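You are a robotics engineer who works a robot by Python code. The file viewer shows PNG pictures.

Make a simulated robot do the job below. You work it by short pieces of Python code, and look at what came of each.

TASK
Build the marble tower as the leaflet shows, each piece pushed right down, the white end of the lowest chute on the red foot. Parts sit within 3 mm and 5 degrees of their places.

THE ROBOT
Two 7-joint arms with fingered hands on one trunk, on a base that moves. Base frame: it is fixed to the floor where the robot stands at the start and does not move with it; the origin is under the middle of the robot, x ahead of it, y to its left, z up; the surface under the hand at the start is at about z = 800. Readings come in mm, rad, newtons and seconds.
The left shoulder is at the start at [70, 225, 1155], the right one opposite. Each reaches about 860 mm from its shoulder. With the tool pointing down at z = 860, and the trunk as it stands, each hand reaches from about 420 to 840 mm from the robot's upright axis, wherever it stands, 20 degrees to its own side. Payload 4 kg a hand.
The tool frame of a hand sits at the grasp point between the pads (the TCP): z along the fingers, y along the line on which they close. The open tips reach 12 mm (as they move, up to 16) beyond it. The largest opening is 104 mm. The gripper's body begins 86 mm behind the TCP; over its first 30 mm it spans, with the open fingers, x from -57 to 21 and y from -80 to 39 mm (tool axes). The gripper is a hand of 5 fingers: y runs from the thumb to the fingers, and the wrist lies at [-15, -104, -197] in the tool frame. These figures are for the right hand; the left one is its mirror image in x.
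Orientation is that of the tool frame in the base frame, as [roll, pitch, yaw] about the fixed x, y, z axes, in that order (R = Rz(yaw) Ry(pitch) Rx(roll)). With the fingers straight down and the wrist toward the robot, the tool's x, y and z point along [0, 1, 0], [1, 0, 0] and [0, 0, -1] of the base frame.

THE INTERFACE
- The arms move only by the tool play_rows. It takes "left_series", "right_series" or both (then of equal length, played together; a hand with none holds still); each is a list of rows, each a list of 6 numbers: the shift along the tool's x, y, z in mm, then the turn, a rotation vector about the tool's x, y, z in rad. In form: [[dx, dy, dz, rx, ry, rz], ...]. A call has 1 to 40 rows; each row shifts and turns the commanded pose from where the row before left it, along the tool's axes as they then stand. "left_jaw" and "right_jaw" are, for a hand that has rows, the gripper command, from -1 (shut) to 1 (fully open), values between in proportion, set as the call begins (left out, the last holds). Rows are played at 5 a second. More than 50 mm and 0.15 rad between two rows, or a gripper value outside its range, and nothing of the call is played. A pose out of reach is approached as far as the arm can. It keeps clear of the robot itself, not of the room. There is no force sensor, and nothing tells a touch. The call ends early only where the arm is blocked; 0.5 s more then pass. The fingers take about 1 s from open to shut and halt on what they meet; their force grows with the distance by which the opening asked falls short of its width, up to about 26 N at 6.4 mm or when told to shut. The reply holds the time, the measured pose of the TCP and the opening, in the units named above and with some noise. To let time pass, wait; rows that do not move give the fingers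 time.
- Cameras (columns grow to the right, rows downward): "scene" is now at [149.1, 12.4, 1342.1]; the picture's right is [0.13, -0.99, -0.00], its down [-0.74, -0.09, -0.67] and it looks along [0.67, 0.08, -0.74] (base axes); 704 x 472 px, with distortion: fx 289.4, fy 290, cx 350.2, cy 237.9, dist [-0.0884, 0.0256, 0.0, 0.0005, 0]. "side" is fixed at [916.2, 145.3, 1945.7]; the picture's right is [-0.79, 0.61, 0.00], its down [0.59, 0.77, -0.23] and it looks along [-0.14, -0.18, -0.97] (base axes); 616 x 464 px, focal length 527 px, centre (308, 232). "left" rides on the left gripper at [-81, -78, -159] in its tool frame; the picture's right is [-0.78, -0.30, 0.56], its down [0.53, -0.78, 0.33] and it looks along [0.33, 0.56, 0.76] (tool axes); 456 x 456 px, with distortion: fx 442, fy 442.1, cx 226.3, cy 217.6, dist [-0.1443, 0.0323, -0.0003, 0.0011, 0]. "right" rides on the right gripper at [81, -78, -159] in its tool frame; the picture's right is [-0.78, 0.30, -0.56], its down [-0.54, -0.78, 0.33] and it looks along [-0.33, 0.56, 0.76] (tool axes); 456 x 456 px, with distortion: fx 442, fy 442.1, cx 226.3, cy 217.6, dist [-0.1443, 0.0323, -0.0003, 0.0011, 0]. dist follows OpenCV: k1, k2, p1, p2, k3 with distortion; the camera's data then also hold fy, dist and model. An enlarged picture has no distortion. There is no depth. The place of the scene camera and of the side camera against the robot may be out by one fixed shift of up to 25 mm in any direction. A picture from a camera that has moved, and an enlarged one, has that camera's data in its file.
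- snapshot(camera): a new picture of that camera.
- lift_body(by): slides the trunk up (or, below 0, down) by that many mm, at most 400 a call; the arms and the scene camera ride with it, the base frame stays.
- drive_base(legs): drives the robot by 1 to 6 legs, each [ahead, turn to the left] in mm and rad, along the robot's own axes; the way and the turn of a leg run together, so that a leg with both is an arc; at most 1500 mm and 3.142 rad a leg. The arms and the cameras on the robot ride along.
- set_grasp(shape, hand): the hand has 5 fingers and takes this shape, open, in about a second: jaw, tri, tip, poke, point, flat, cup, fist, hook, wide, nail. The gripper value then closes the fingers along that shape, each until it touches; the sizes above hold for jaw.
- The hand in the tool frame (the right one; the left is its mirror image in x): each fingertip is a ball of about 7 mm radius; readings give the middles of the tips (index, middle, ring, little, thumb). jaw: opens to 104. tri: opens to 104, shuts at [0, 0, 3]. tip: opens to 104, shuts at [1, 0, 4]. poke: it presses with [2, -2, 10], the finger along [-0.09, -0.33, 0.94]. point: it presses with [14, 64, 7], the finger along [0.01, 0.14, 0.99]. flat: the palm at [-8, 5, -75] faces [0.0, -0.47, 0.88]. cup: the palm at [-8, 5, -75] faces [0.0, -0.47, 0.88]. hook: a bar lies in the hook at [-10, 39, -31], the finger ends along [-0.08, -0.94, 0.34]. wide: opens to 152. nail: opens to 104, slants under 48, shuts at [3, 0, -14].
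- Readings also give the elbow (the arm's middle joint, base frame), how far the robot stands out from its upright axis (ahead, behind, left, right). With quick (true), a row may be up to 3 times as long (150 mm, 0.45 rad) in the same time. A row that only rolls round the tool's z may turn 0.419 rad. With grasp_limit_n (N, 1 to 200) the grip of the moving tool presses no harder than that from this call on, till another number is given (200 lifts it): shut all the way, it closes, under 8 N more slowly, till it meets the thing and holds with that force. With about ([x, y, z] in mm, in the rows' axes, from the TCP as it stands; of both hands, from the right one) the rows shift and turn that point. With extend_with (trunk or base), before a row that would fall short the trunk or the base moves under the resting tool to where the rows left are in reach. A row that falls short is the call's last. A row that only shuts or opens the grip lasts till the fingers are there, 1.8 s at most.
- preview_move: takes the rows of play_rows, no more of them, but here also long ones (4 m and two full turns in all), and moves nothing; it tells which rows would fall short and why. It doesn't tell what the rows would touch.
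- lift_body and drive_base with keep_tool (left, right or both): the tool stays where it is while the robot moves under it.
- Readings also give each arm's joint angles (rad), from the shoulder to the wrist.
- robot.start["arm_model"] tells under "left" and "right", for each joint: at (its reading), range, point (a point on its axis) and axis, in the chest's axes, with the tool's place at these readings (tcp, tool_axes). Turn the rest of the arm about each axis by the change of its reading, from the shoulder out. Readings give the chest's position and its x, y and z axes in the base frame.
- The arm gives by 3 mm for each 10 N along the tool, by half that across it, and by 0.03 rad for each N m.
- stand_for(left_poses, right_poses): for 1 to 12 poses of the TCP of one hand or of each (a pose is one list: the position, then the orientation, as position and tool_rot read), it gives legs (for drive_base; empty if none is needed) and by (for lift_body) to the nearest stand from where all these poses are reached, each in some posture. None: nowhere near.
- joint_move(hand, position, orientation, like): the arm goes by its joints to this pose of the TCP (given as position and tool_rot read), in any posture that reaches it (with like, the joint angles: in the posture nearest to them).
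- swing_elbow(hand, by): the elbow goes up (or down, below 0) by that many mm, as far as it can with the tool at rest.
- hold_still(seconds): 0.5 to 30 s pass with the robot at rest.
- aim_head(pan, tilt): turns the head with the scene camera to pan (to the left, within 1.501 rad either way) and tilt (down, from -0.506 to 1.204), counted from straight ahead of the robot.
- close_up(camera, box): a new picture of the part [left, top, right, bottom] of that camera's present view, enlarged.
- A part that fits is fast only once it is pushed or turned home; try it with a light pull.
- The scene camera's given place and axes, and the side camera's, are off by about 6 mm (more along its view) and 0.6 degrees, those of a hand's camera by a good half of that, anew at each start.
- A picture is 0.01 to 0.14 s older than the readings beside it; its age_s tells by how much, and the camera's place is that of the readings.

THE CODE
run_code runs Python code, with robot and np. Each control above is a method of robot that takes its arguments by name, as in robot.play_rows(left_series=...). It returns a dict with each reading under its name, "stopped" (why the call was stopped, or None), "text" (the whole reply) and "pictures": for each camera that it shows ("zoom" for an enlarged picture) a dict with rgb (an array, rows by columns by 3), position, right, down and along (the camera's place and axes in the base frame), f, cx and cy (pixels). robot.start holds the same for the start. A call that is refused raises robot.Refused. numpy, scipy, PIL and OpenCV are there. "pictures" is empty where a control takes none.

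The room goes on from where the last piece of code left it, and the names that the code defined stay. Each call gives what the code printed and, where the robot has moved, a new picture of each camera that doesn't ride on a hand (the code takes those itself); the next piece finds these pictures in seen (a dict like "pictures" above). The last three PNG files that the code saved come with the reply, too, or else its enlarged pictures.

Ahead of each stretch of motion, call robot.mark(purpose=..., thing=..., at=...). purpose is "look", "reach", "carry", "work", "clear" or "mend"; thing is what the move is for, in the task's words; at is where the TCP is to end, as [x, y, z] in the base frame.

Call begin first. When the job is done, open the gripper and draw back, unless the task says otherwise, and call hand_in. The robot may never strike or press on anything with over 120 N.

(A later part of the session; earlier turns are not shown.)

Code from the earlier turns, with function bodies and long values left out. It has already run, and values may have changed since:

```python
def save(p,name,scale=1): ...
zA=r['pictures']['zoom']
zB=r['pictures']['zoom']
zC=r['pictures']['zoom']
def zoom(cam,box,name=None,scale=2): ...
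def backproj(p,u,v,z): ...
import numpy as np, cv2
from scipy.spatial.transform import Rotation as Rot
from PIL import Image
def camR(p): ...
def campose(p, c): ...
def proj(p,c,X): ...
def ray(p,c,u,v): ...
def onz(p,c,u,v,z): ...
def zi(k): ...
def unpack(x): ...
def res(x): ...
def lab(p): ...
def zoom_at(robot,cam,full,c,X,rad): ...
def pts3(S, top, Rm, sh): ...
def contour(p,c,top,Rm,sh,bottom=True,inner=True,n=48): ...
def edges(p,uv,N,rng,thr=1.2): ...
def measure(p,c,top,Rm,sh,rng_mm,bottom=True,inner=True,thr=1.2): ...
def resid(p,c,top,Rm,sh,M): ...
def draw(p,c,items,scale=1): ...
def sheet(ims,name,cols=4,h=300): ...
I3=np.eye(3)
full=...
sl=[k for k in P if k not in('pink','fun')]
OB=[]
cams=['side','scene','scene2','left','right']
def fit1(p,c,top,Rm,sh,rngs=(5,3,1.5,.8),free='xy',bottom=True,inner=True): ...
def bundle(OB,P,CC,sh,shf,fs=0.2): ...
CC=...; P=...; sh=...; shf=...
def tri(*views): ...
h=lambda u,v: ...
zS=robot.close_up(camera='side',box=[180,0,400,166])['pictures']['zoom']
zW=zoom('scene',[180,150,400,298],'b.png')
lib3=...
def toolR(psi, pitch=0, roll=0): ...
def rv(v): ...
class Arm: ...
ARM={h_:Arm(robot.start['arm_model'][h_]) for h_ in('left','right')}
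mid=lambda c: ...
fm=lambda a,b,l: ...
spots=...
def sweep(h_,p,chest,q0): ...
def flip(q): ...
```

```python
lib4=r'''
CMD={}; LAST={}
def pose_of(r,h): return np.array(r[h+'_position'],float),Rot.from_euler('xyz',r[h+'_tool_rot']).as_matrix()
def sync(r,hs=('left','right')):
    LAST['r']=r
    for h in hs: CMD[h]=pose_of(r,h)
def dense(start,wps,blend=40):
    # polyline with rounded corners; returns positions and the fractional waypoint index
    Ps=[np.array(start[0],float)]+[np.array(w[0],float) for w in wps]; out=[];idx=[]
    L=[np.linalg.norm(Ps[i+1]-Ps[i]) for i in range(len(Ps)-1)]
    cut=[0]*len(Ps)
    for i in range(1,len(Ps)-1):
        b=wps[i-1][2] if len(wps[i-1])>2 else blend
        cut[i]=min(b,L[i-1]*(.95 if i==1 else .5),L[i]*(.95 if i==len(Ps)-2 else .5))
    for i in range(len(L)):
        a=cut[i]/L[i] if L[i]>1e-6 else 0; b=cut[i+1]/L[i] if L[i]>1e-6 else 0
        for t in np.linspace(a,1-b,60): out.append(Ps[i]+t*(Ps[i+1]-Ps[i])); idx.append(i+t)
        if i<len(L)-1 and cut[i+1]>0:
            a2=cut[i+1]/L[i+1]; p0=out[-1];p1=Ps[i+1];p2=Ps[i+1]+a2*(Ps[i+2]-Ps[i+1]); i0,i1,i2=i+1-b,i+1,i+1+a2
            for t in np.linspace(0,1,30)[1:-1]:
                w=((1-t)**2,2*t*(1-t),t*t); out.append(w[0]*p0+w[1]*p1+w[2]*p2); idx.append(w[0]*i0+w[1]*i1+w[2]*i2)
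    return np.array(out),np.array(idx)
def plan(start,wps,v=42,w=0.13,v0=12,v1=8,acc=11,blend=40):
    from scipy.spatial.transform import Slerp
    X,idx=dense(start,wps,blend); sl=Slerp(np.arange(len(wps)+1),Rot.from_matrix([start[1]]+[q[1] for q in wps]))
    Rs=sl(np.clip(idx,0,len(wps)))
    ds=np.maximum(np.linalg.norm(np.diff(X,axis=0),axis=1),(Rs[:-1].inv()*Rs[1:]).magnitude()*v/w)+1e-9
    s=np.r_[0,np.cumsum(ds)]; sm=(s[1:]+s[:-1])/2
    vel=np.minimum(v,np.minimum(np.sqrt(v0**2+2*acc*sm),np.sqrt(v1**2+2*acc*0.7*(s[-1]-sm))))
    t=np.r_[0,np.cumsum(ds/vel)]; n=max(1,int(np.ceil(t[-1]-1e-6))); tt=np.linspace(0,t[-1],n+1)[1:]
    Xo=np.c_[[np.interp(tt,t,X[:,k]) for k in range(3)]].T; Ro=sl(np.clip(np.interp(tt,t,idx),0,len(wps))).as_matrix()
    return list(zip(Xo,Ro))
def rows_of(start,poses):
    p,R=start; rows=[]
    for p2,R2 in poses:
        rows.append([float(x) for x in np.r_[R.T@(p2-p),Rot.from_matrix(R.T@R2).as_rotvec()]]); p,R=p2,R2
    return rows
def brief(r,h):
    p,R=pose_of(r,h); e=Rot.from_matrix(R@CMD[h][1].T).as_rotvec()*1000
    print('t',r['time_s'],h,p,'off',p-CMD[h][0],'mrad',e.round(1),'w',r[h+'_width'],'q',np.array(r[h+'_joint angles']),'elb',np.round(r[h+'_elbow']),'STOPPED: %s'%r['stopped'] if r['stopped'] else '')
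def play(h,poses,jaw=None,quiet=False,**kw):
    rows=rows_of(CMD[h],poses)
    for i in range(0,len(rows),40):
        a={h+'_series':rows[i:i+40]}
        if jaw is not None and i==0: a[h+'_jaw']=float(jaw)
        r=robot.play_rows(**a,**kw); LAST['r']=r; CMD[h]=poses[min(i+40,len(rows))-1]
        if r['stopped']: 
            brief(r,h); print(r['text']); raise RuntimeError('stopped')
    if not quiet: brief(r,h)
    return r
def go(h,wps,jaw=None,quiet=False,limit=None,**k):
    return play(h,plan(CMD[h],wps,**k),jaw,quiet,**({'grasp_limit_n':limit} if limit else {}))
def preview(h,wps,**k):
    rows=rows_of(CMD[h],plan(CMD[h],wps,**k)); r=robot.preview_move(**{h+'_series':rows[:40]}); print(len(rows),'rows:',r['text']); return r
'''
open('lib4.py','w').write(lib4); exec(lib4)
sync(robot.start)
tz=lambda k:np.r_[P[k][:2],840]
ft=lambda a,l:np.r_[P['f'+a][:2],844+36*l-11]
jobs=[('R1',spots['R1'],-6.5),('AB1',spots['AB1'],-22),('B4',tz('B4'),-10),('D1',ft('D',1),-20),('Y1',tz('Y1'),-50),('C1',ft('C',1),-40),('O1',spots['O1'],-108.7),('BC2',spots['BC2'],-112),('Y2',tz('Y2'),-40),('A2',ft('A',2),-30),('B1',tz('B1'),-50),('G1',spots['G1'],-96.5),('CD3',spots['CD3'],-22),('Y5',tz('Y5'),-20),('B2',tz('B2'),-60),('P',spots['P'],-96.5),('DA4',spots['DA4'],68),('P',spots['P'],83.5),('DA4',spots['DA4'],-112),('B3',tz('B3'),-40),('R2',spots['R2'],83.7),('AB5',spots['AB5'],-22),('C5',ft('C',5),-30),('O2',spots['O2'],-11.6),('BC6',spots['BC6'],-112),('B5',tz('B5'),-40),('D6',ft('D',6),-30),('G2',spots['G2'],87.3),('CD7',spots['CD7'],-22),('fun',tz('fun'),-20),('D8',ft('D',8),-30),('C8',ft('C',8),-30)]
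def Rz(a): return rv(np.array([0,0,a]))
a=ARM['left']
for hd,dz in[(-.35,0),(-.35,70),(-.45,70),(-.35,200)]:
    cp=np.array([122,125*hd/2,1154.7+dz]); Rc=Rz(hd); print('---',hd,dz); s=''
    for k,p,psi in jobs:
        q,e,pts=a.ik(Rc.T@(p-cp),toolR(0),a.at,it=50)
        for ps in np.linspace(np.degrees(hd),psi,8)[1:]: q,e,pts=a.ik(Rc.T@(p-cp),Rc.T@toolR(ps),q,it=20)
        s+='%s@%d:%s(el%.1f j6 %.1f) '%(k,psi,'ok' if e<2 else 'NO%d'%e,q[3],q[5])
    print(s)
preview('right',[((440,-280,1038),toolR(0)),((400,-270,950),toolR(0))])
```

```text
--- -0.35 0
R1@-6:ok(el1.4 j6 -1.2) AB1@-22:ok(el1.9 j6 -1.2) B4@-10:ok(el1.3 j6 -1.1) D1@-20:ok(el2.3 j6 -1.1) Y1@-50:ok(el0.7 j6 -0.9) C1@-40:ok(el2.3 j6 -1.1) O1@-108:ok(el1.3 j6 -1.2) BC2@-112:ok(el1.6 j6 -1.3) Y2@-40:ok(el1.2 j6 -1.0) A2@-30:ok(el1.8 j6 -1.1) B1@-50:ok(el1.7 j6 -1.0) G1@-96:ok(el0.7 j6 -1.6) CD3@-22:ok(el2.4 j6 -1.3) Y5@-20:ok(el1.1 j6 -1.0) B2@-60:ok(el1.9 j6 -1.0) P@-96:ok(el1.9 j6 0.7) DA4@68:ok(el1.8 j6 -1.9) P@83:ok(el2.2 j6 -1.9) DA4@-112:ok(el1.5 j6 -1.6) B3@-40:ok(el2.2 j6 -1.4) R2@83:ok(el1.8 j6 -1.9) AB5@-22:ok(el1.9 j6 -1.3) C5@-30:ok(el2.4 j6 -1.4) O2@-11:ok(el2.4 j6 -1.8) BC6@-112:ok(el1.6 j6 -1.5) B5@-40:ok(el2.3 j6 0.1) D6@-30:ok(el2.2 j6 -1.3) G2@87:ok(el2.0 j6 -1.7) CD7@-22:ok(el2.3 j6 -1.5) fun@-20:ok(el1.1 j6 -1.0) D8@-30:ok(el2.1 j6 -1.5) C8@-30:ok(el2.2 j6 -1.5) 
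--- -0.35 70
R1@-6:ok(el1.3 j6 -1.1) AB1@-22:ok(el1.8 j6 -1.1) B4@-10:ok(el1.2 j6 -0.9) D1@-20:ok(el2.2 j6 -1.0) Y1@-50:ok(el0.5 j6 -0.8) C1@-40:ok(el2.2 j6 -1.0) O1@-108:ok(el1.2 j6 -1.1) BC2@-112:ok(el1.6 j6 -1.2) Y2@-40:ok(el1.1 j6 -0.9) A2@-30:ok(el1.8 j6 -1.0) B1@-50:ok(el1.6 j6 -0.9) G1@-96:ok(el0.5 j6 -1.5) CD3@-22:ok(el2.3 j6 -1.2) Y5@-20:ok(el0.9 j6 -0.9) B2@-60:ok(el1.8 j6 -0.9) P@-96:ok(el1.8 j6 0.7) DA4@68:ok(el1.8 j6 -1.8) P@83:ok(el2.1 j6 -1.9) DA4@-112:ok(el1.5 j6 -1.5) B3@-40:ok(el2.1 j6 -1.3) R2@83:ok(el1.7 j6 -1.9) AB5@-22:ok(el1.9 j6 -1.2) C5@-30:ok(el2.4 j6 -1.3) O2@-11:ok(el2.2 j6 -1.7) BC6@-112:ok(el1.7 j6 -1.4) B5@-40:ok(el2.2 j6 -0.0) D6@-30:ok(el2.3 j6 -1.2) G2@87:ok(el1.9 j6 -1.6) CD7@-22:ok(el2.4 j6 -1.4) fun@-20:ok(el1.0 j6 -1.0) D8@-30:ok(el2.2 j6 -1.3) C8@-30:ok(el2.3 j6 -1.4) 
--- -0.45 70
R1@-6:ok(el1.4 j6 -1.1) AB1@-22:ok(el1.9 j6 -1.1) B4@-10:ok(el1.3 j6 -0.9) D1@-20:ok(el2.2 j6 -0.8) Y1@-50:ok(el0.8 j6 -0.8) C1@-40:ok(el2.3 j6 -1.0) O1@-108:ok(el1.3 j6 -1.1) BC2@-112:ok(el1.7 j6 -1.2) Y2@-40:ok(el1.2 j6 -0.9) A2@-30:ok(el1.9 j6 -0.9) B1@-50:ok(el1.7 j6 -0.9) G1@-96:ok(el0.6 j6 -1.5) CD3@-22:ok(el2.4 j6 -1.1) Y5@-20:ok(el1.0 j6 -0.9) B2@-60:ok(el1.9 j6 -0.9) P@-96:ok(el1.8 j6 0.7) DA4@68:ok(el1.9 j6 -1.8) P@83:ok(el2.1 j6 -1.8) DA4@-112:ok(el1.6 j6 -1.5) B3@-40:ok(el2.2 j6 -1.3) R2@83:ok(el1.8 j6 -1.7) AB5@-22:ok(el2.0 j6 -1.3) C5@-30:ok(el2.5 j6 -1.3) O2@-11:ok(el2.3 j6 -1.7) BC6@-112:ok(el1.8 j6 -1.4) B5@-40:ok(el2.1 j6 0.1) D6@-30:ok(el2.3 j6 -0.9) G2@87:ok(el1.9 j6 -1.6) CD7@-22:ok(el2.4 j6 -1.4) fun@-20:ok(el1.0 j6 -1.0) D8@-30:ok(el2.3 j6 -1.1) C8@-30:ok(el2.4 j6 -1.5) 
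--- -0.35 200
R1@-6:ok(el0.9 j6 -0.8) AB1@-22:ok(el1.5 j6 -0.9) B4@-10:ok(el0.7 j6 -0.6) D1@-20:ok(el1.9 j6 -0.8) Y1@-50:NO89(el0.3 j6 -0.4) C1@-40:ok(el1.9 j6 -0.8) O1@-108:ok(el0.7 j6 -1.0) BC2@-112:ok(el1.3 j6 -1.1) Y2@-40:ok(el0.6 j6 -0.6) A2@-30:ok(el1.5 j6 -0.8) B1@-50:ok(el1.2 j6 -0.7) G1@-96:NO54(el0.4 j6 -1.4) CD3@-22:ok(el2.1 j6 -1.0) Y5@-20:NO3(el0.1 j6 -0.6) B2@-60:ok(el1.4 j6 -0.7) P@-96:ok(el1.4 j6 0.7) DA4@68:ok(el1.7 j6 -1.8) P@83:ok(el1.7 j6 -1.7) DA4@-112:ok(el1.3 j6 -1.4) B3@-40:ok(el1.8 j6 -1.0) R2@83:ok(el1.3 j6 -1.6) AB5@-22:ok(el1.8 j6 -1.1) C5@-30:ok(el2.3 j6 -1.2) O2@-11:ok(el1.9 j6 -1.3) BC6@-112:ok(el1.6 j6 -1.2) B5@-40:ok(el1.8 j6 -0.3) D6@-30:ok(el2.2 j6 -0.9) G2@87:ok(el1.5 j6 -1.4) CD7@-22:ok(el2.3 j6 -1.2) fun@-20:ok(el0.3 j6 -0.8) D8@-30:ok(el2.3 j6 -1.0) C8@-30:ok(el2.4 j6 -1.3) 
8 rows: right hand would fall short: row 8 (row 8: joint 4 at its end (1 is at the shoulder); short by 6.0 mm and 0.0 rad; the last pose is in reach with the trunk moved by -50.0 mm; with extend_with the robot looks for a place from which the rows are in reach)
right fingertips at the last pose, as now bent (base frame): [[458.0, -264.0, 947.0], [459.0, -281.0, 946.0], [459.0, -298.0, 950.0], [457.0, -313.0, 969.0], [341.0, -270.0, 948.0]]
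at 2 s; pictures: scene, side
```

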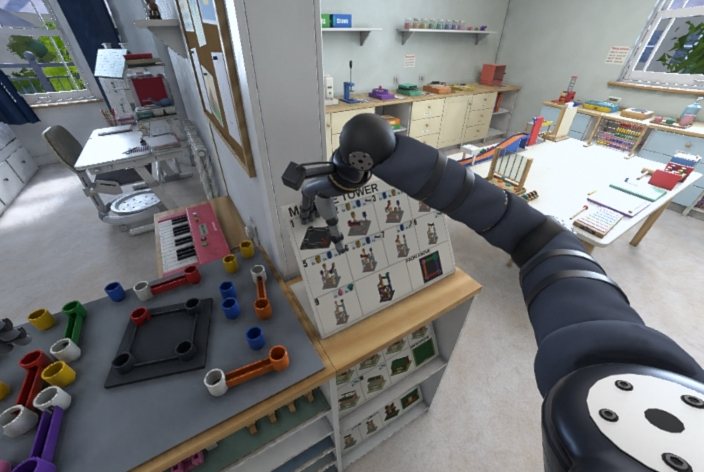

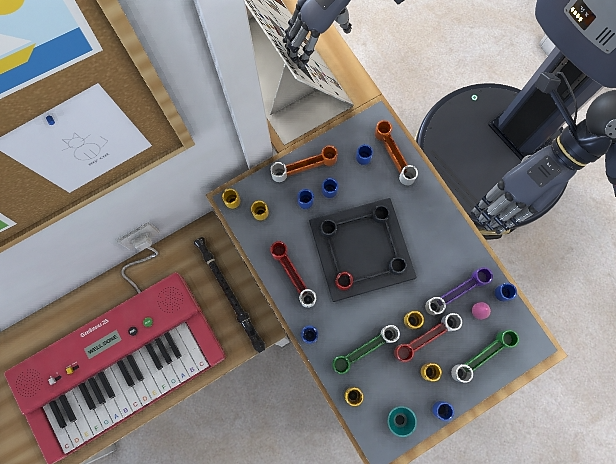

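```python
wp=[((450,-310,1038),toolR(0)),((395,-365,965),toolR(-10))]
r=preview('right',wp)
if 'short' not in r['text']:
    robot.mark(purpose='clear',thing='leaflet',at=[395,-365,965])
    r=go('right',wp)
    zoom('scene',[330,180,447,258],'a.png')
    p=robot.snapshot(camera='right')['pictures']['right'];save(p,'b.png',2)
```

```text
8 rows: every row is in reach
right fingertips at the last pose, as now bent (base frame): [[453.0, -369.0, 962.0], [451.0, -386.0, 961.0], [448.0, -403.0, 965.0], [444.0, -417.0, 984.0], [337.0, -355.0, 963.0]]
t 3.6 right [ 395.2 -364.1  964.7] off [ 0.2  0.9 -0.3] mrad [ 5.6 -2.6  3.7] w 103.7 q [ 0.77  1.76 -0.81  2.44 -2.06  1.07 -2.07] elb [  48. -555. 1200.]
at 4 s; pictures: scene, side, a.png, b.png
```

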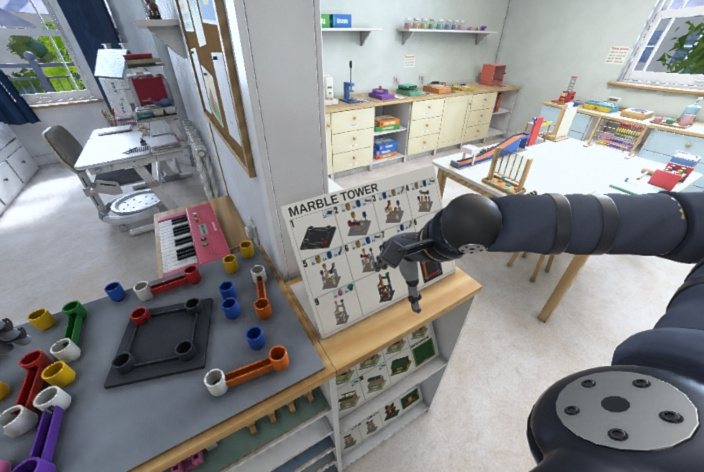

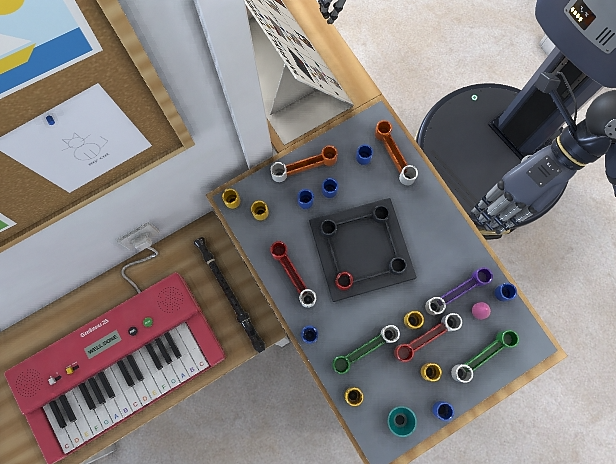

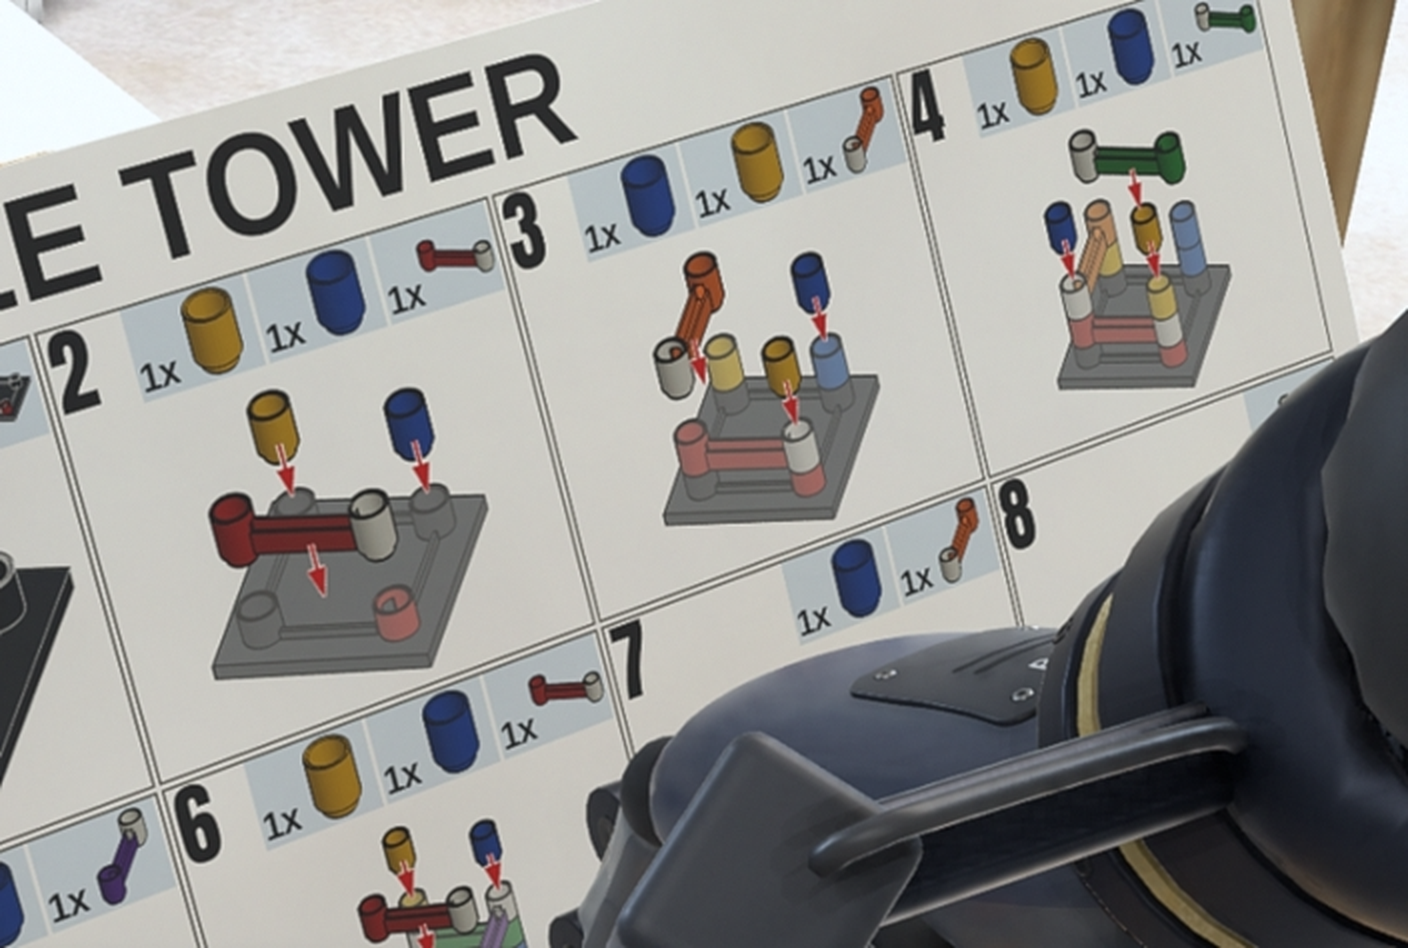

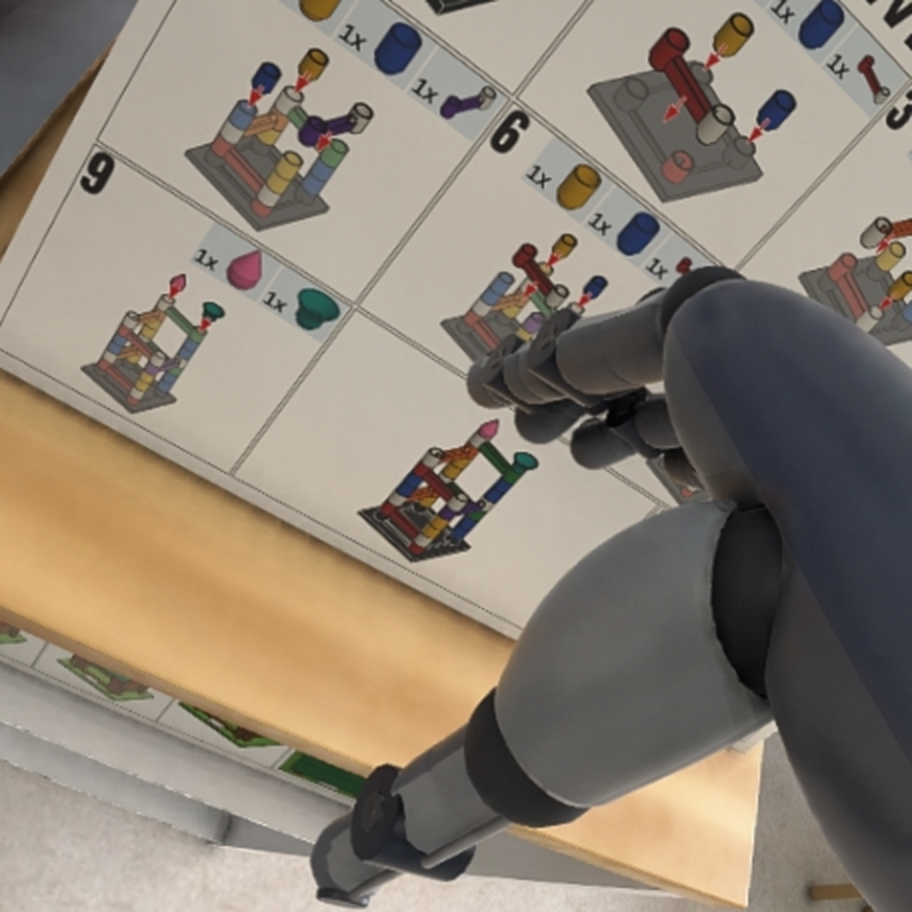

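```python
robot.mark(purpose='reach',thing='blue tube',at=[622,-50,1068])
r=robot.drive_base(legs=[[125,-0.35]]); print(r['stopped'],r['robot x, y, heading'])
r=robot.aim_head(pan=0.47,tilt=0.78)
r=robot.set_grasp(shape='tri',hand='left'); print(r['text']); sync(r)
p=robot.snapshot(camera='left')['pictures']['left'];save(p,'b.png',2)
```

```text
None [122.5, -21.1, -0.344]
time_s: 8.3
left_position: [622.6, -47.5, 1068.7]
left_tool_rot: [3.142, 0.001, 1.229]
left_width: 102.2
left_shape: tri
left_fingertips: [[-8.6, 58.0, 2.6], [10.1, 59.0, 4.6], [24.7, -8.3, -48.5], [37.9, -8.4, -55.0], [0.6, -58.9, 1.8]]
left_joint angles: [1.257, 0.632, -0.796, 2.183, 0.974, -2.011, 1.112]
left_elbow: [577.3, 249.4, 1085.4]
right_position: [371.5, -498.6, 964.6]
right_tool_rot: [-3.14, -0.003, 1.054]
right_width: 103.7
right_shape: jaw
right_fingertips: [[5.7, 57.9, 3.5], [-11.1, 58.8, 3.6], [-27.4, 59.0, 0.4], [-43.3, 56.8, -18.8], [0.1, -59.2, 2.5]]
right_joint angles: [0.771, 1.759, -0.812, 2.433, -2.065, 1.079, -2.068]
right_elbow: [-19.1, -556.4, 1199.7]
trunk travel left (down, up): [-650.0, 290.0]
robot x, y, heading: [122.5, -21.1, -0.344]
stands out: [556.0, 270.0, 486.0, 625.0]
chest position: [122.5, -21.3, 1154.7]
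chest axes: [[0.9411, -0.3381, -0.0001], [0.3381, 0.9411, 0.0001], [0.0001, -0.0001, 1.0]]
head pan, tilt: [0.468, 0.782]
at 8 s; pictures: scene, side, b.png
```

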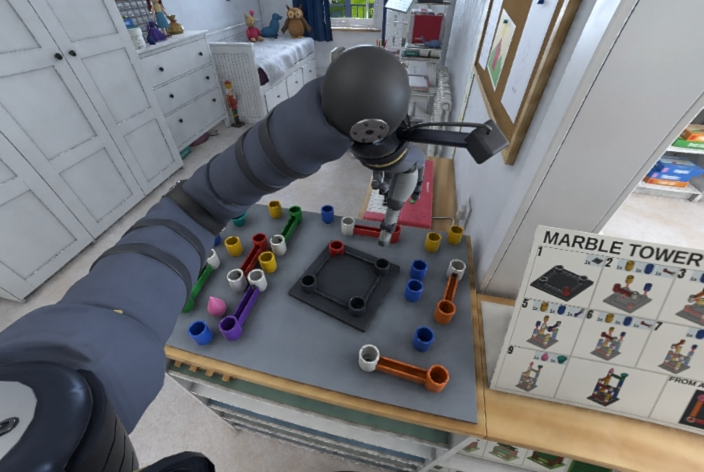

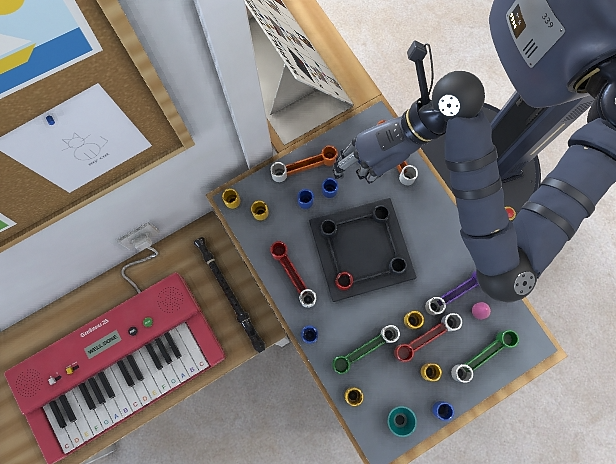

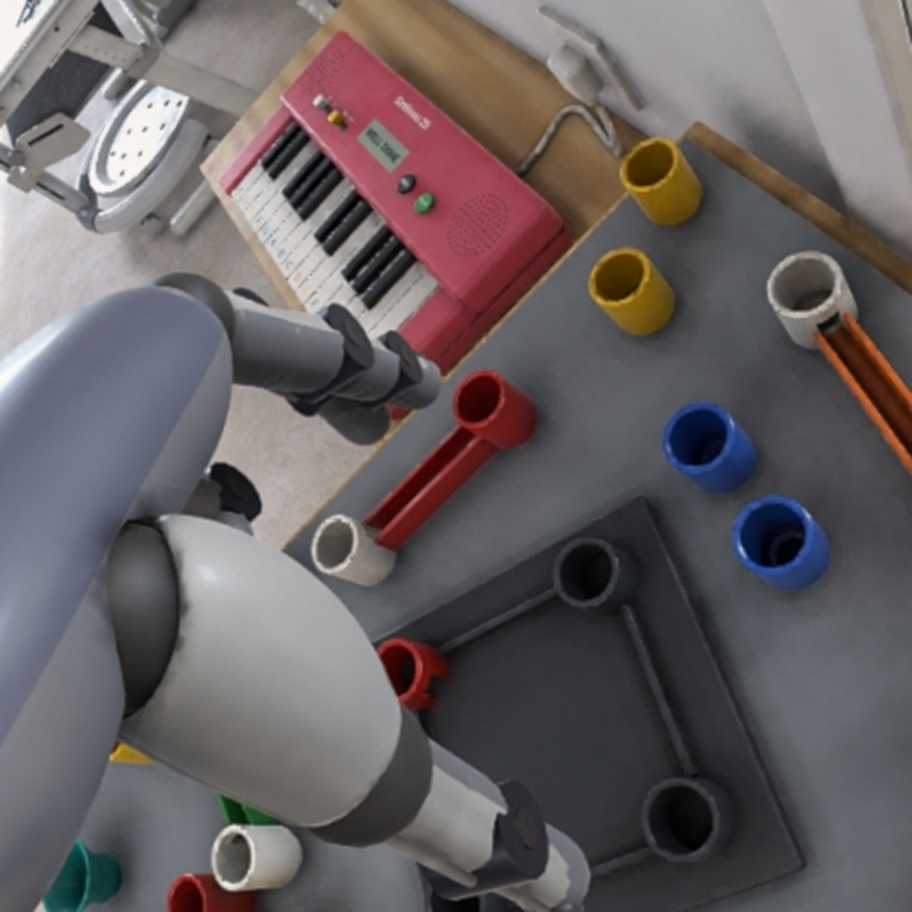

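```python
def add_views(cam,cname,ks,rng=(5,3,1.5,1.0),minq=.55,verbose=True):
    f=robot.snapshot(camera=cam)['pictures'][cam]; new=[]
    for k in ks:
        z=zoom_at(robot,cam,f,CC[cname],P[k]-[0,0,15],32)
        if z is None: continue
        s_=shf if k[0]=='f' else sh
        t,M,q=fit1(z,CC[cname],P[k],I3,s_,rngs=rng)
        if verbose: print(cname,k,(t-P[k])[:2],round(q,2))
        if q>minq: new.append(dict(cam=cname,k=k,p=z,M=M,q=q))
    return new
cams.append('scene3'); fs3=robot.snapshot(camera='scene')['pictures']['scene']
CC['scene3']=np.r_[camR(fs3).T@camR(zC)@CC['scene'][:3],CC['scene'][3:]]
n1=add_views('left','left',['B1','B2','Y1','Y2','O1w','R1c','R1w','fB','fC','Pw'])
n2=add_views('scene','scene3',['B1','B2','B3','Y1','Y2','O1w','O1c','O2w','O2c','R1w','fA','fB','fC','fD','B4','Pc','Pw','B5','Y3','Y4','Y5','G1c','G1w','R2w'],rng=(7,4,2,1))
```

```text
left B1 [-0.84 -0.94] 1.0
left B2 [-0.43 -0.98] 0.99
left Y1 [-2.2  -0.29] 0.89
left Y2 [-1.94 -0.73] 0.98
left O1w [-1.12 -0.34] 0.88
left R1c [-2.24 -1.68] 0.93
left R1w [-2.53 -2.85] 0.82
left fB [-0.96 -1.64] 0.84
left fC [-0.   -1.79] 0.82
scene3 B1 [-2.01  0.09] 0.92
scene3 B2 [-1.79  0.12] 0.93
scene3 B3 [-1.45  0.09] 1.0
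scene3 Y1 [-2.67  0.25] 0.93
scene3 Y2 [-2.35  0.  ] 0.94
scene3 O1w [-1.94  0.26] 0.91
scene3 O1c [-1.66  0.14] 1.0
scene3 O2w [-1.33  0.02] 0.9
scene3 O2c [-1.34  0.08] 0.88
scene3 R1w [-2.77 -0.41] 0.89
scene3 fA [-2.19 -0.45] 0.92
scene3 fB [-2.09 -0.05] 0.9
scene3 fC [-1.6  -0.15] 0.89
scene3 fD [-1.83 -0.29] 0.77
scene3 B4 [-2.8  -0.67] 0.94
scene3 Pc [-1.37 -0.46] 0.95
scene3 Pw [-1.78 -0.65] 0.85
scene3 B5 [-1.31 -0.55] 0.92
scene3 Y3 [-1.94 -0.72] 0.95
scene3 Y4 [-2.22 -1.14] 0.98
scene3 Y5 [-2.8  -1.31] 0.9
scene3 G1c [-2.9  -0.96] 0.82
scene3 G1w [-2.32 -0.77] 0.97
scene3 R2w [-1.81 -0.77] 0.99
at 8 s; pictures: 135_zoom.png, 136_zoom.png, 137_zoom.png
```

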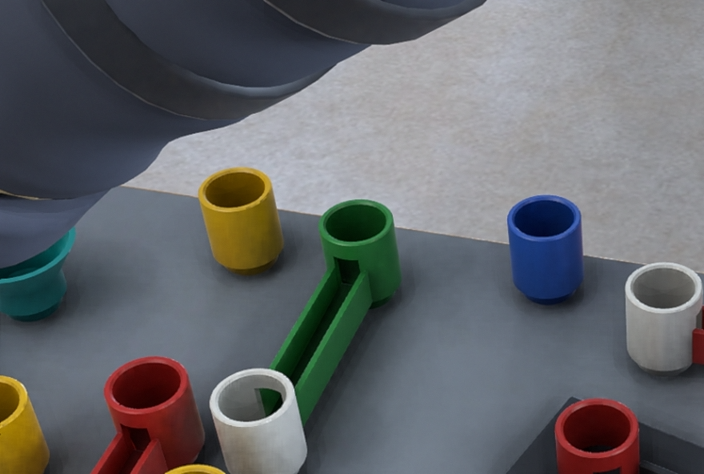

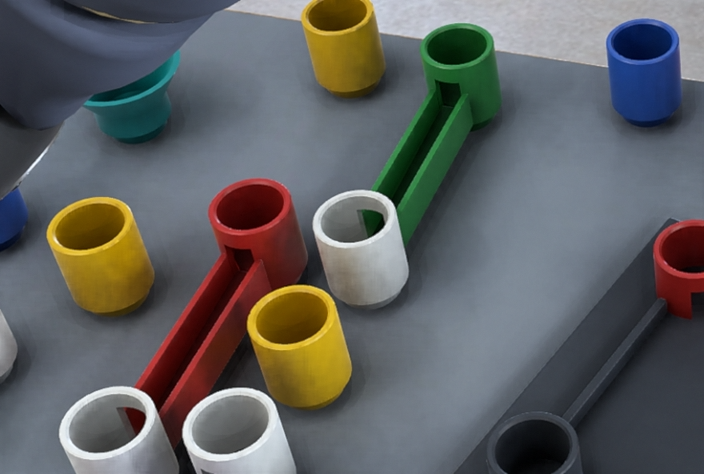

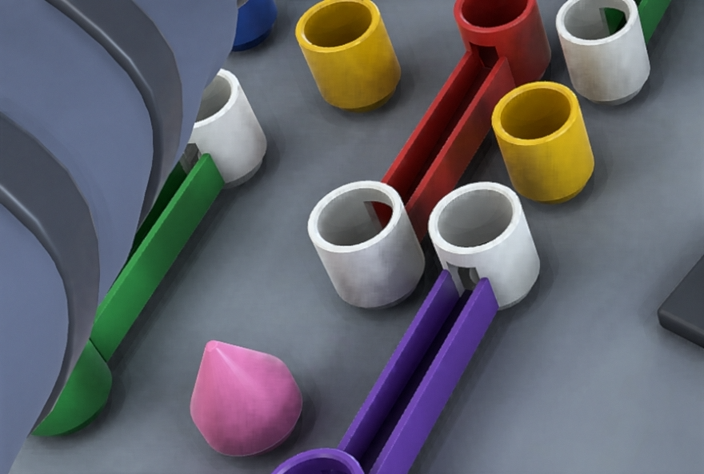

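```python
OB=[o for o in OB if o['p'] is not zC]+n1+n2
cams=[c for c in cams if c!='scene']
def rebundle(gs=(1.0,0.6)):
    global P,CC,sh,shf
    for g in gs:
        P,cc,sh,shf=bundle(OB,P,CC,sh,shf,fs=g/4); CC.update(cc)
        for o in OB:
            s_=shf if o['k'][0]=='f' else sh
            o['M']=measure(o['p'],CC[o['cam']],P[o['k']],I3,s_,g); r=resid(o['p'],CC[o['cam']],P[o['k']],I3,s_,o['M']); o['q']=np.sum(abs(r)<.3)/o['M']['n']
    print(sh,shf,P['Y1'],P['fA'],P['fC'],P['B4'])
    for c in cams: print(c,CC[c][:3],CC[c][3:]*1000,np.array([o['q'] for o in OB if o['cam']==c]).mean())
rebundle()
wp=[((800,70,1000),toolR(-12)),((P['B4'][0],P['B4'][1],905),toolR(-10))]
r=preview('left',wp)
```

```text
[17.55 14.27 35.69  0.13] [17.55 14.27 25.67  0.13] [ 846.33 -218.77  849.82] [763.24  78.77 842.81] [606.24  12.39 842.81] [890.89 123.14 849.82]
side [  9.2   14.2  -13.01] [ 5.87 -4.17  7.74] 0.9286848655834364
scene2 [-7.73  0.58  1.85] [7.68 5.32 5.05] 0.8776238508682328
left [0.32 0.44 1.96] [-5.41  6.87 -3.77] 0.7243649467091755
right [-3.12  1.64 -3.98] [-2.31  3.24  0.3 ] 0.9232954545454546
scene3 [-12.89  -4.97   9.61] [8.18 5.06 5.52] 0.9183637640449437
12 rows: every row is in reach
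left fingertips at the last pose, as now bent (base frame): [[948.0, 105.0, 902.0], [952.0, 122.0, 901.0], [889.0, 150.0, 954.0], [889.0, 162.0, 960.0], [834.0, 134.0, 903.0]]
at 8 s; pictures: scene, side
```

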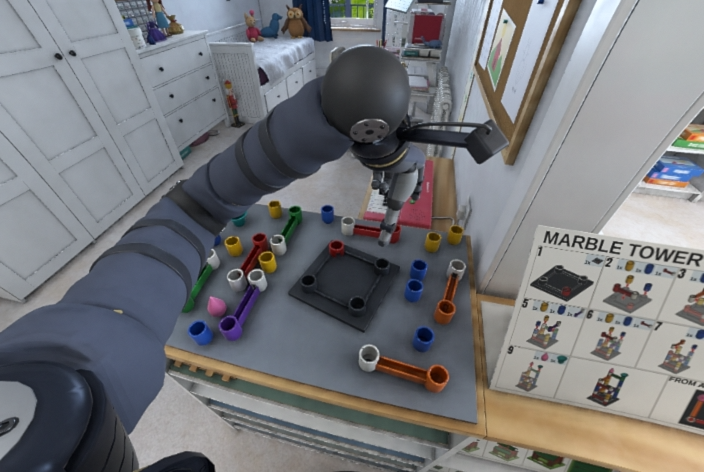

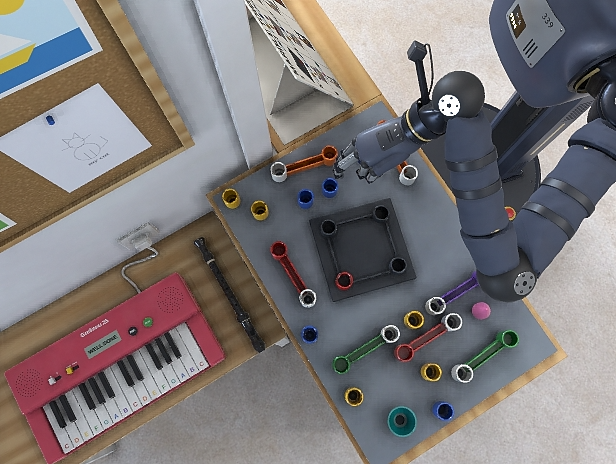

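```python
robot.mark(purpose='reach',thing='blue tube',at=[891,123,838])
r=go('left',wp,jaw=0.05); print(r['left_fingertips'],r['chest position'],r['robot x, y, heading'])
p=robot.snapshot(camera='left')['pictures']['left']
Image.fromarray(draw(p,CC['left'],[(P[k],I3,sh) for k in('B4','R1w','R1c')],2)).save('b.png')
zoom('side',[250,280,400,393],'c.png')
```

```text
t 11.2 left [892.5 124.2 903.5] off [ 1.61  1.06 -1.5 ] mrad [ 3.8  4.  -9.3] w 53.6 q [ 1.09  0.89 -0.95  1.31  0.92 -1.14  0.52] elb [ 536.  332. 1065.] 
[[-7.4, 33.8, 4.5], [9.1, 33.5, 2.9], [25.6, -6.3, -54.7], [36.8, -8.0, -61.5], [-0.2, -34.4, 1.8]] [122.7, -20.9, 1157.6] [122.5, -21.1, -0.344]
at 12 s; pictures: scene, side, b.png, c.png
```

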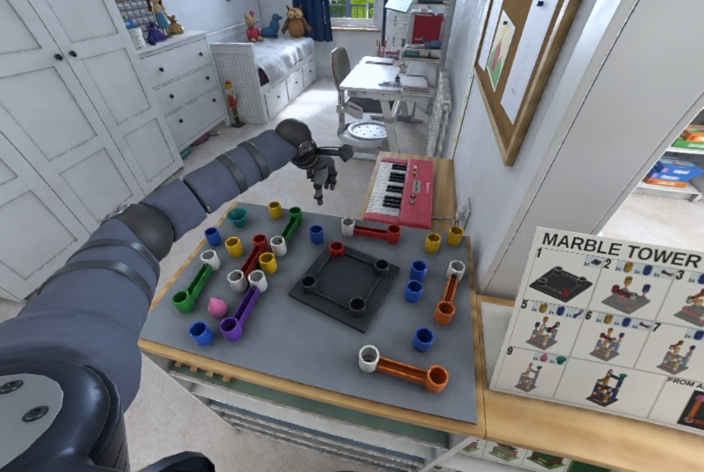

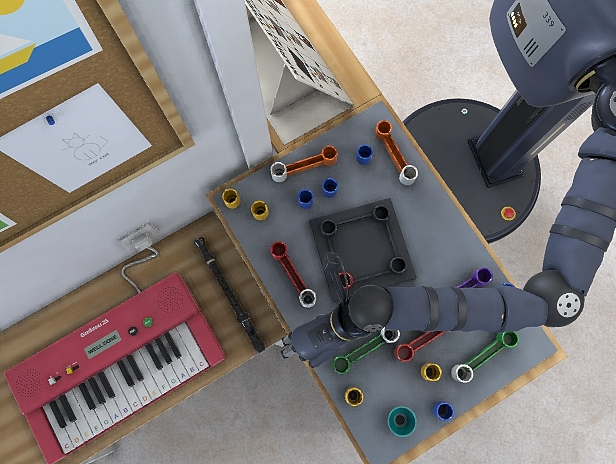

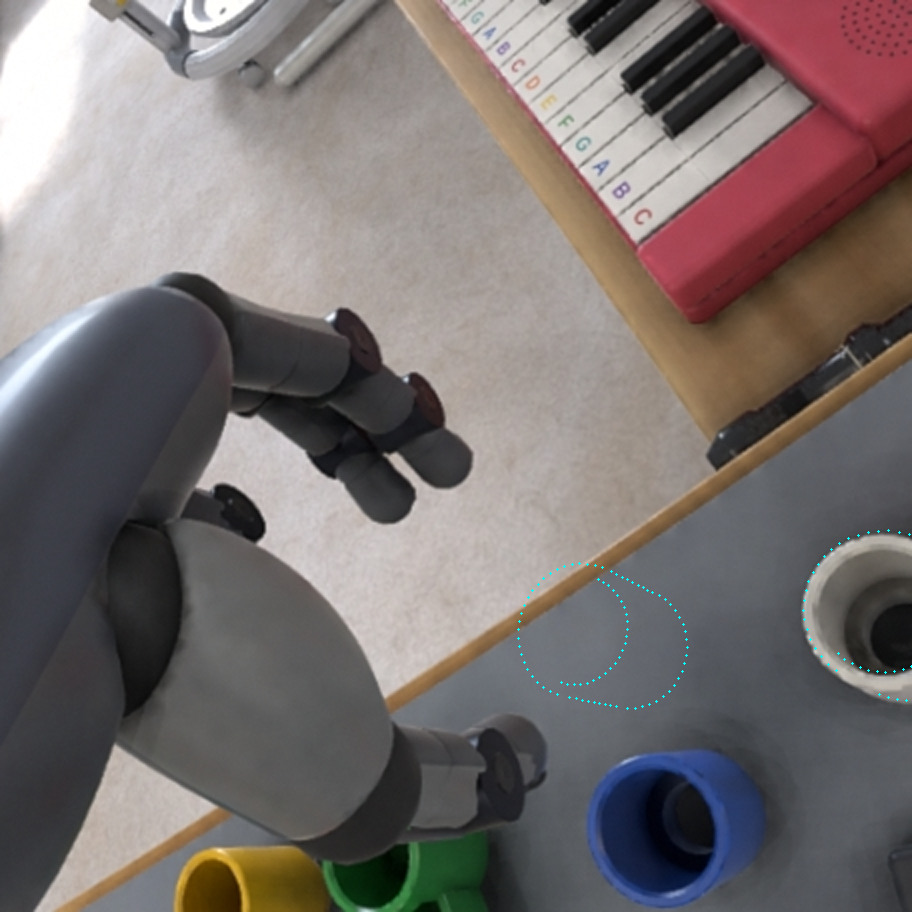

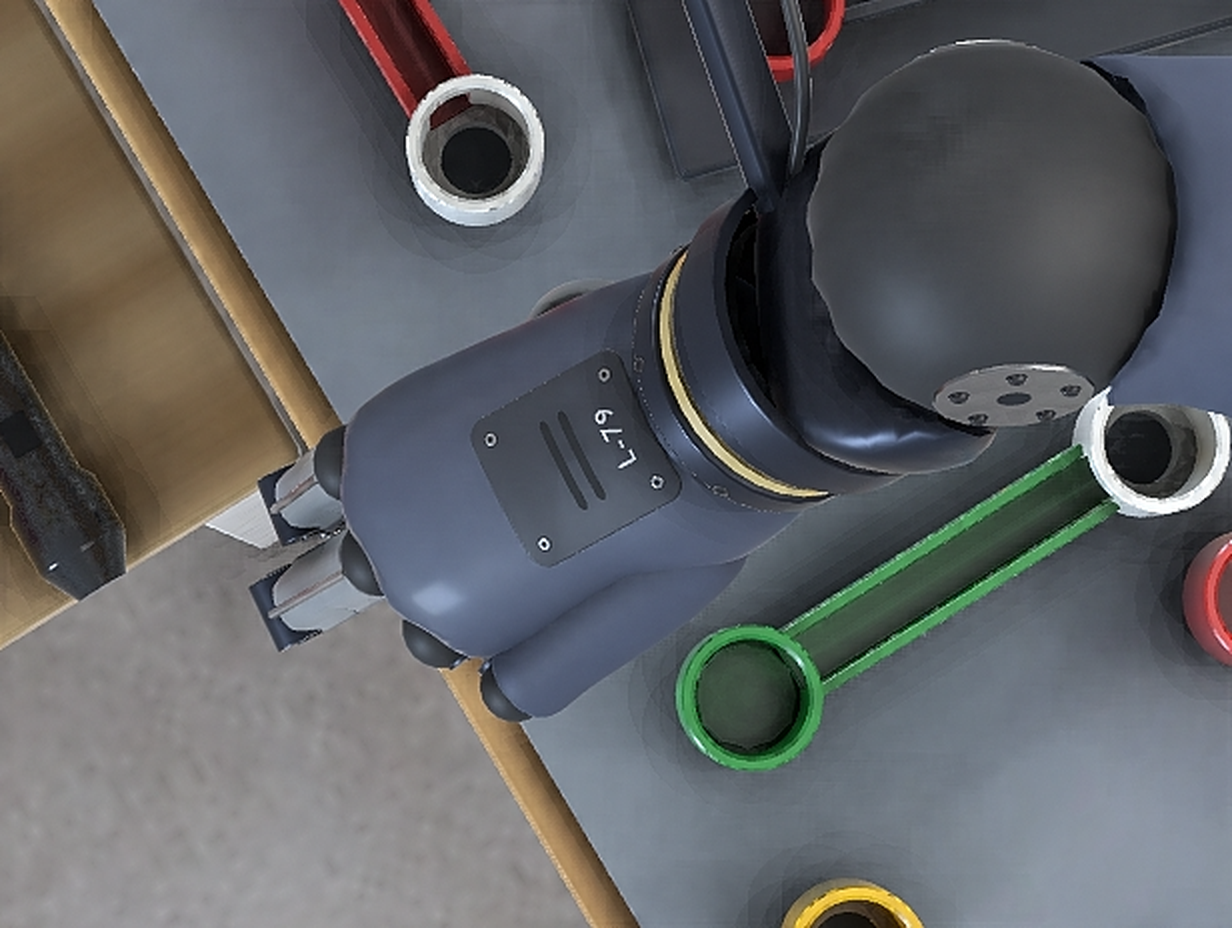

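```python
OB=[o for o in OB if o['k']!='B4']
P['B4']=onz(p,CC['left'],*h(657,833),850); print(P['B4'])
z=zoom_at(robot,'left',p,CC['left'],P['B4']-[0,0,15],32)
t,M,q=fit1(z,CC['left'],P['B4'],I3,sh,rngs=(4,2,1,.6),free='xyz'); print(t,q)
t,M,q=fit1(z,CC['left'],P['B4'],I3,sh,rngs=(4,2,1,.6)); print(t,q); P['B4']=t
cams.append('scene4'); CC['scene4']=CC['scene3'].copy()
n2=add_views('scene','scene4',[k for k in sl],rng=(4,2,1))
n3=add_views('side','side',[k for k in sl if k not in('B4','fA','B5','Pw','Y3','R2w','G1w','R2c','Pc')],rng=(3,2,1))
save(z,'a.png',2)
```

```text
[837.76 133.69 850.  ]
[837.8  125.05 868.38] 0.0449438202247191
[839.82 131.23 850.  ] 0.07954545454545454
scene4 Y1 [ 0.03 -0.06] 0.94
scene4 Y2 [-0.04  0.01] 0.97
scene4 O1w [-0.05 -0.02] 0.87
scene4 O1c [-0.06  0.04] 1.0
scene4 B1 [ 0.08 -0.01] 0.93
scene4 B2 [-0.05 -0.02] 0.93
scene4 B3 [-0.04  0.  ] 1.0
scene4 O2c [-0.08 -0.02] 0.88
scene4 O2w [-0.06  0.11] 0.9
scene4 R1c [0.07 0.1 ] 0.83
scene4 fB [0.   0.19] 0.85
scene4 fC [-0.05  0.11] 0.9
scene4 fD [-0.07  0.14] 0.85
scene4 fA [0.05 0.03] 0.9
scene4 R1w [0.   0.09] 0.88
scene4 B4 [ 0.06 -0.59] 0.05
scene4 G1c [ 0.12 -0.02] 0.81
scene4 G1w [0.09 0.03] 0.95
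scene4 Y3 [0.02 0.05] 0.94
scene4 Pw [-0.02  0.02] 0.82
scene4 Pc [-0.02  0.01] 0.95
scene4 R2w [-0.05 -0.01] 0.98
scene4 R2c [ 0.08 -0.06] 0.76
scene4 B5 [-0.03  0.04] 0.93
scene4 G2c [0.03 0.02] 0.99
scene4 G2w [0.03 0.06] 0.85
scene4 Y4 [0.13 0.05] 0.98
scene4 Y5 [-0.03 -0.05] 0.94
scene4 B6 [-0.05 -0.05] 0.93
side Y1 [ 0.03 -0.07] 1.0
side Y2 [ 0.   -0.03] 1.0
side O1w [ 0.01 -0.02] 0.94
side O1c [0.08 0.06] 0.87
side B1 [ 0.04 -0.02] 1.0
side B2 [-0.1  -0.04] 1.0
side B3 [-0.03  0.02] 0.98
side O2c [-0.    0.03] 0.86
side O2w [-0.01  0.04] 0.99
side R1c [ 0.06 -0.02] 0.83
side fB [0.05 0.06] 0.79
side fC [0.16 0.  ] 0.71
side fD [ 0.35 -0.23] 0.74
side R1w [ 0.04 -0.02] 0.99
side G1c [ 0.02 -0.  ] 0.93
side G2c [ 0.   -0.05] 0.65
side G2w [-0.01  0.01] 1.0
side Y4 [0.02 0.01] 1.0
side Y5 [-0. -0.] 0.99
side B6 [ 0.02 -0.02] 1.0
at 12 s; pictures: a.png
```

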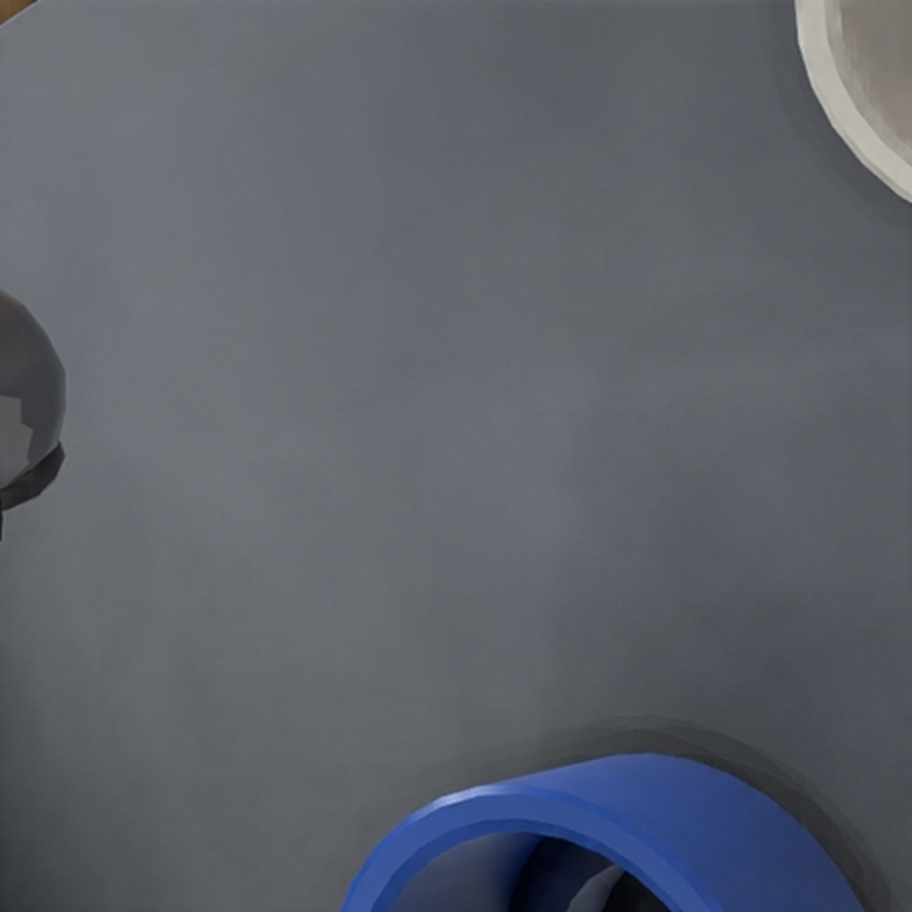

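```python
p=robot.snapshot(camera='left')['pictures']['left']
Image.fromarray(draw(p,CC['left'],[(P[k],I3,sh) for k in('B4','R1w','R1c')],2)).save('b.png')
z=zoom('scene',[270,170,387,248+10])
Image.fromarray(draw(z,CC['scene4'],[(P[k],I3,sh) for k in('B4','R1w','G1c')],2)).save('c.png')
```

```text
at 12 s; pictures: b.png, c.png
```

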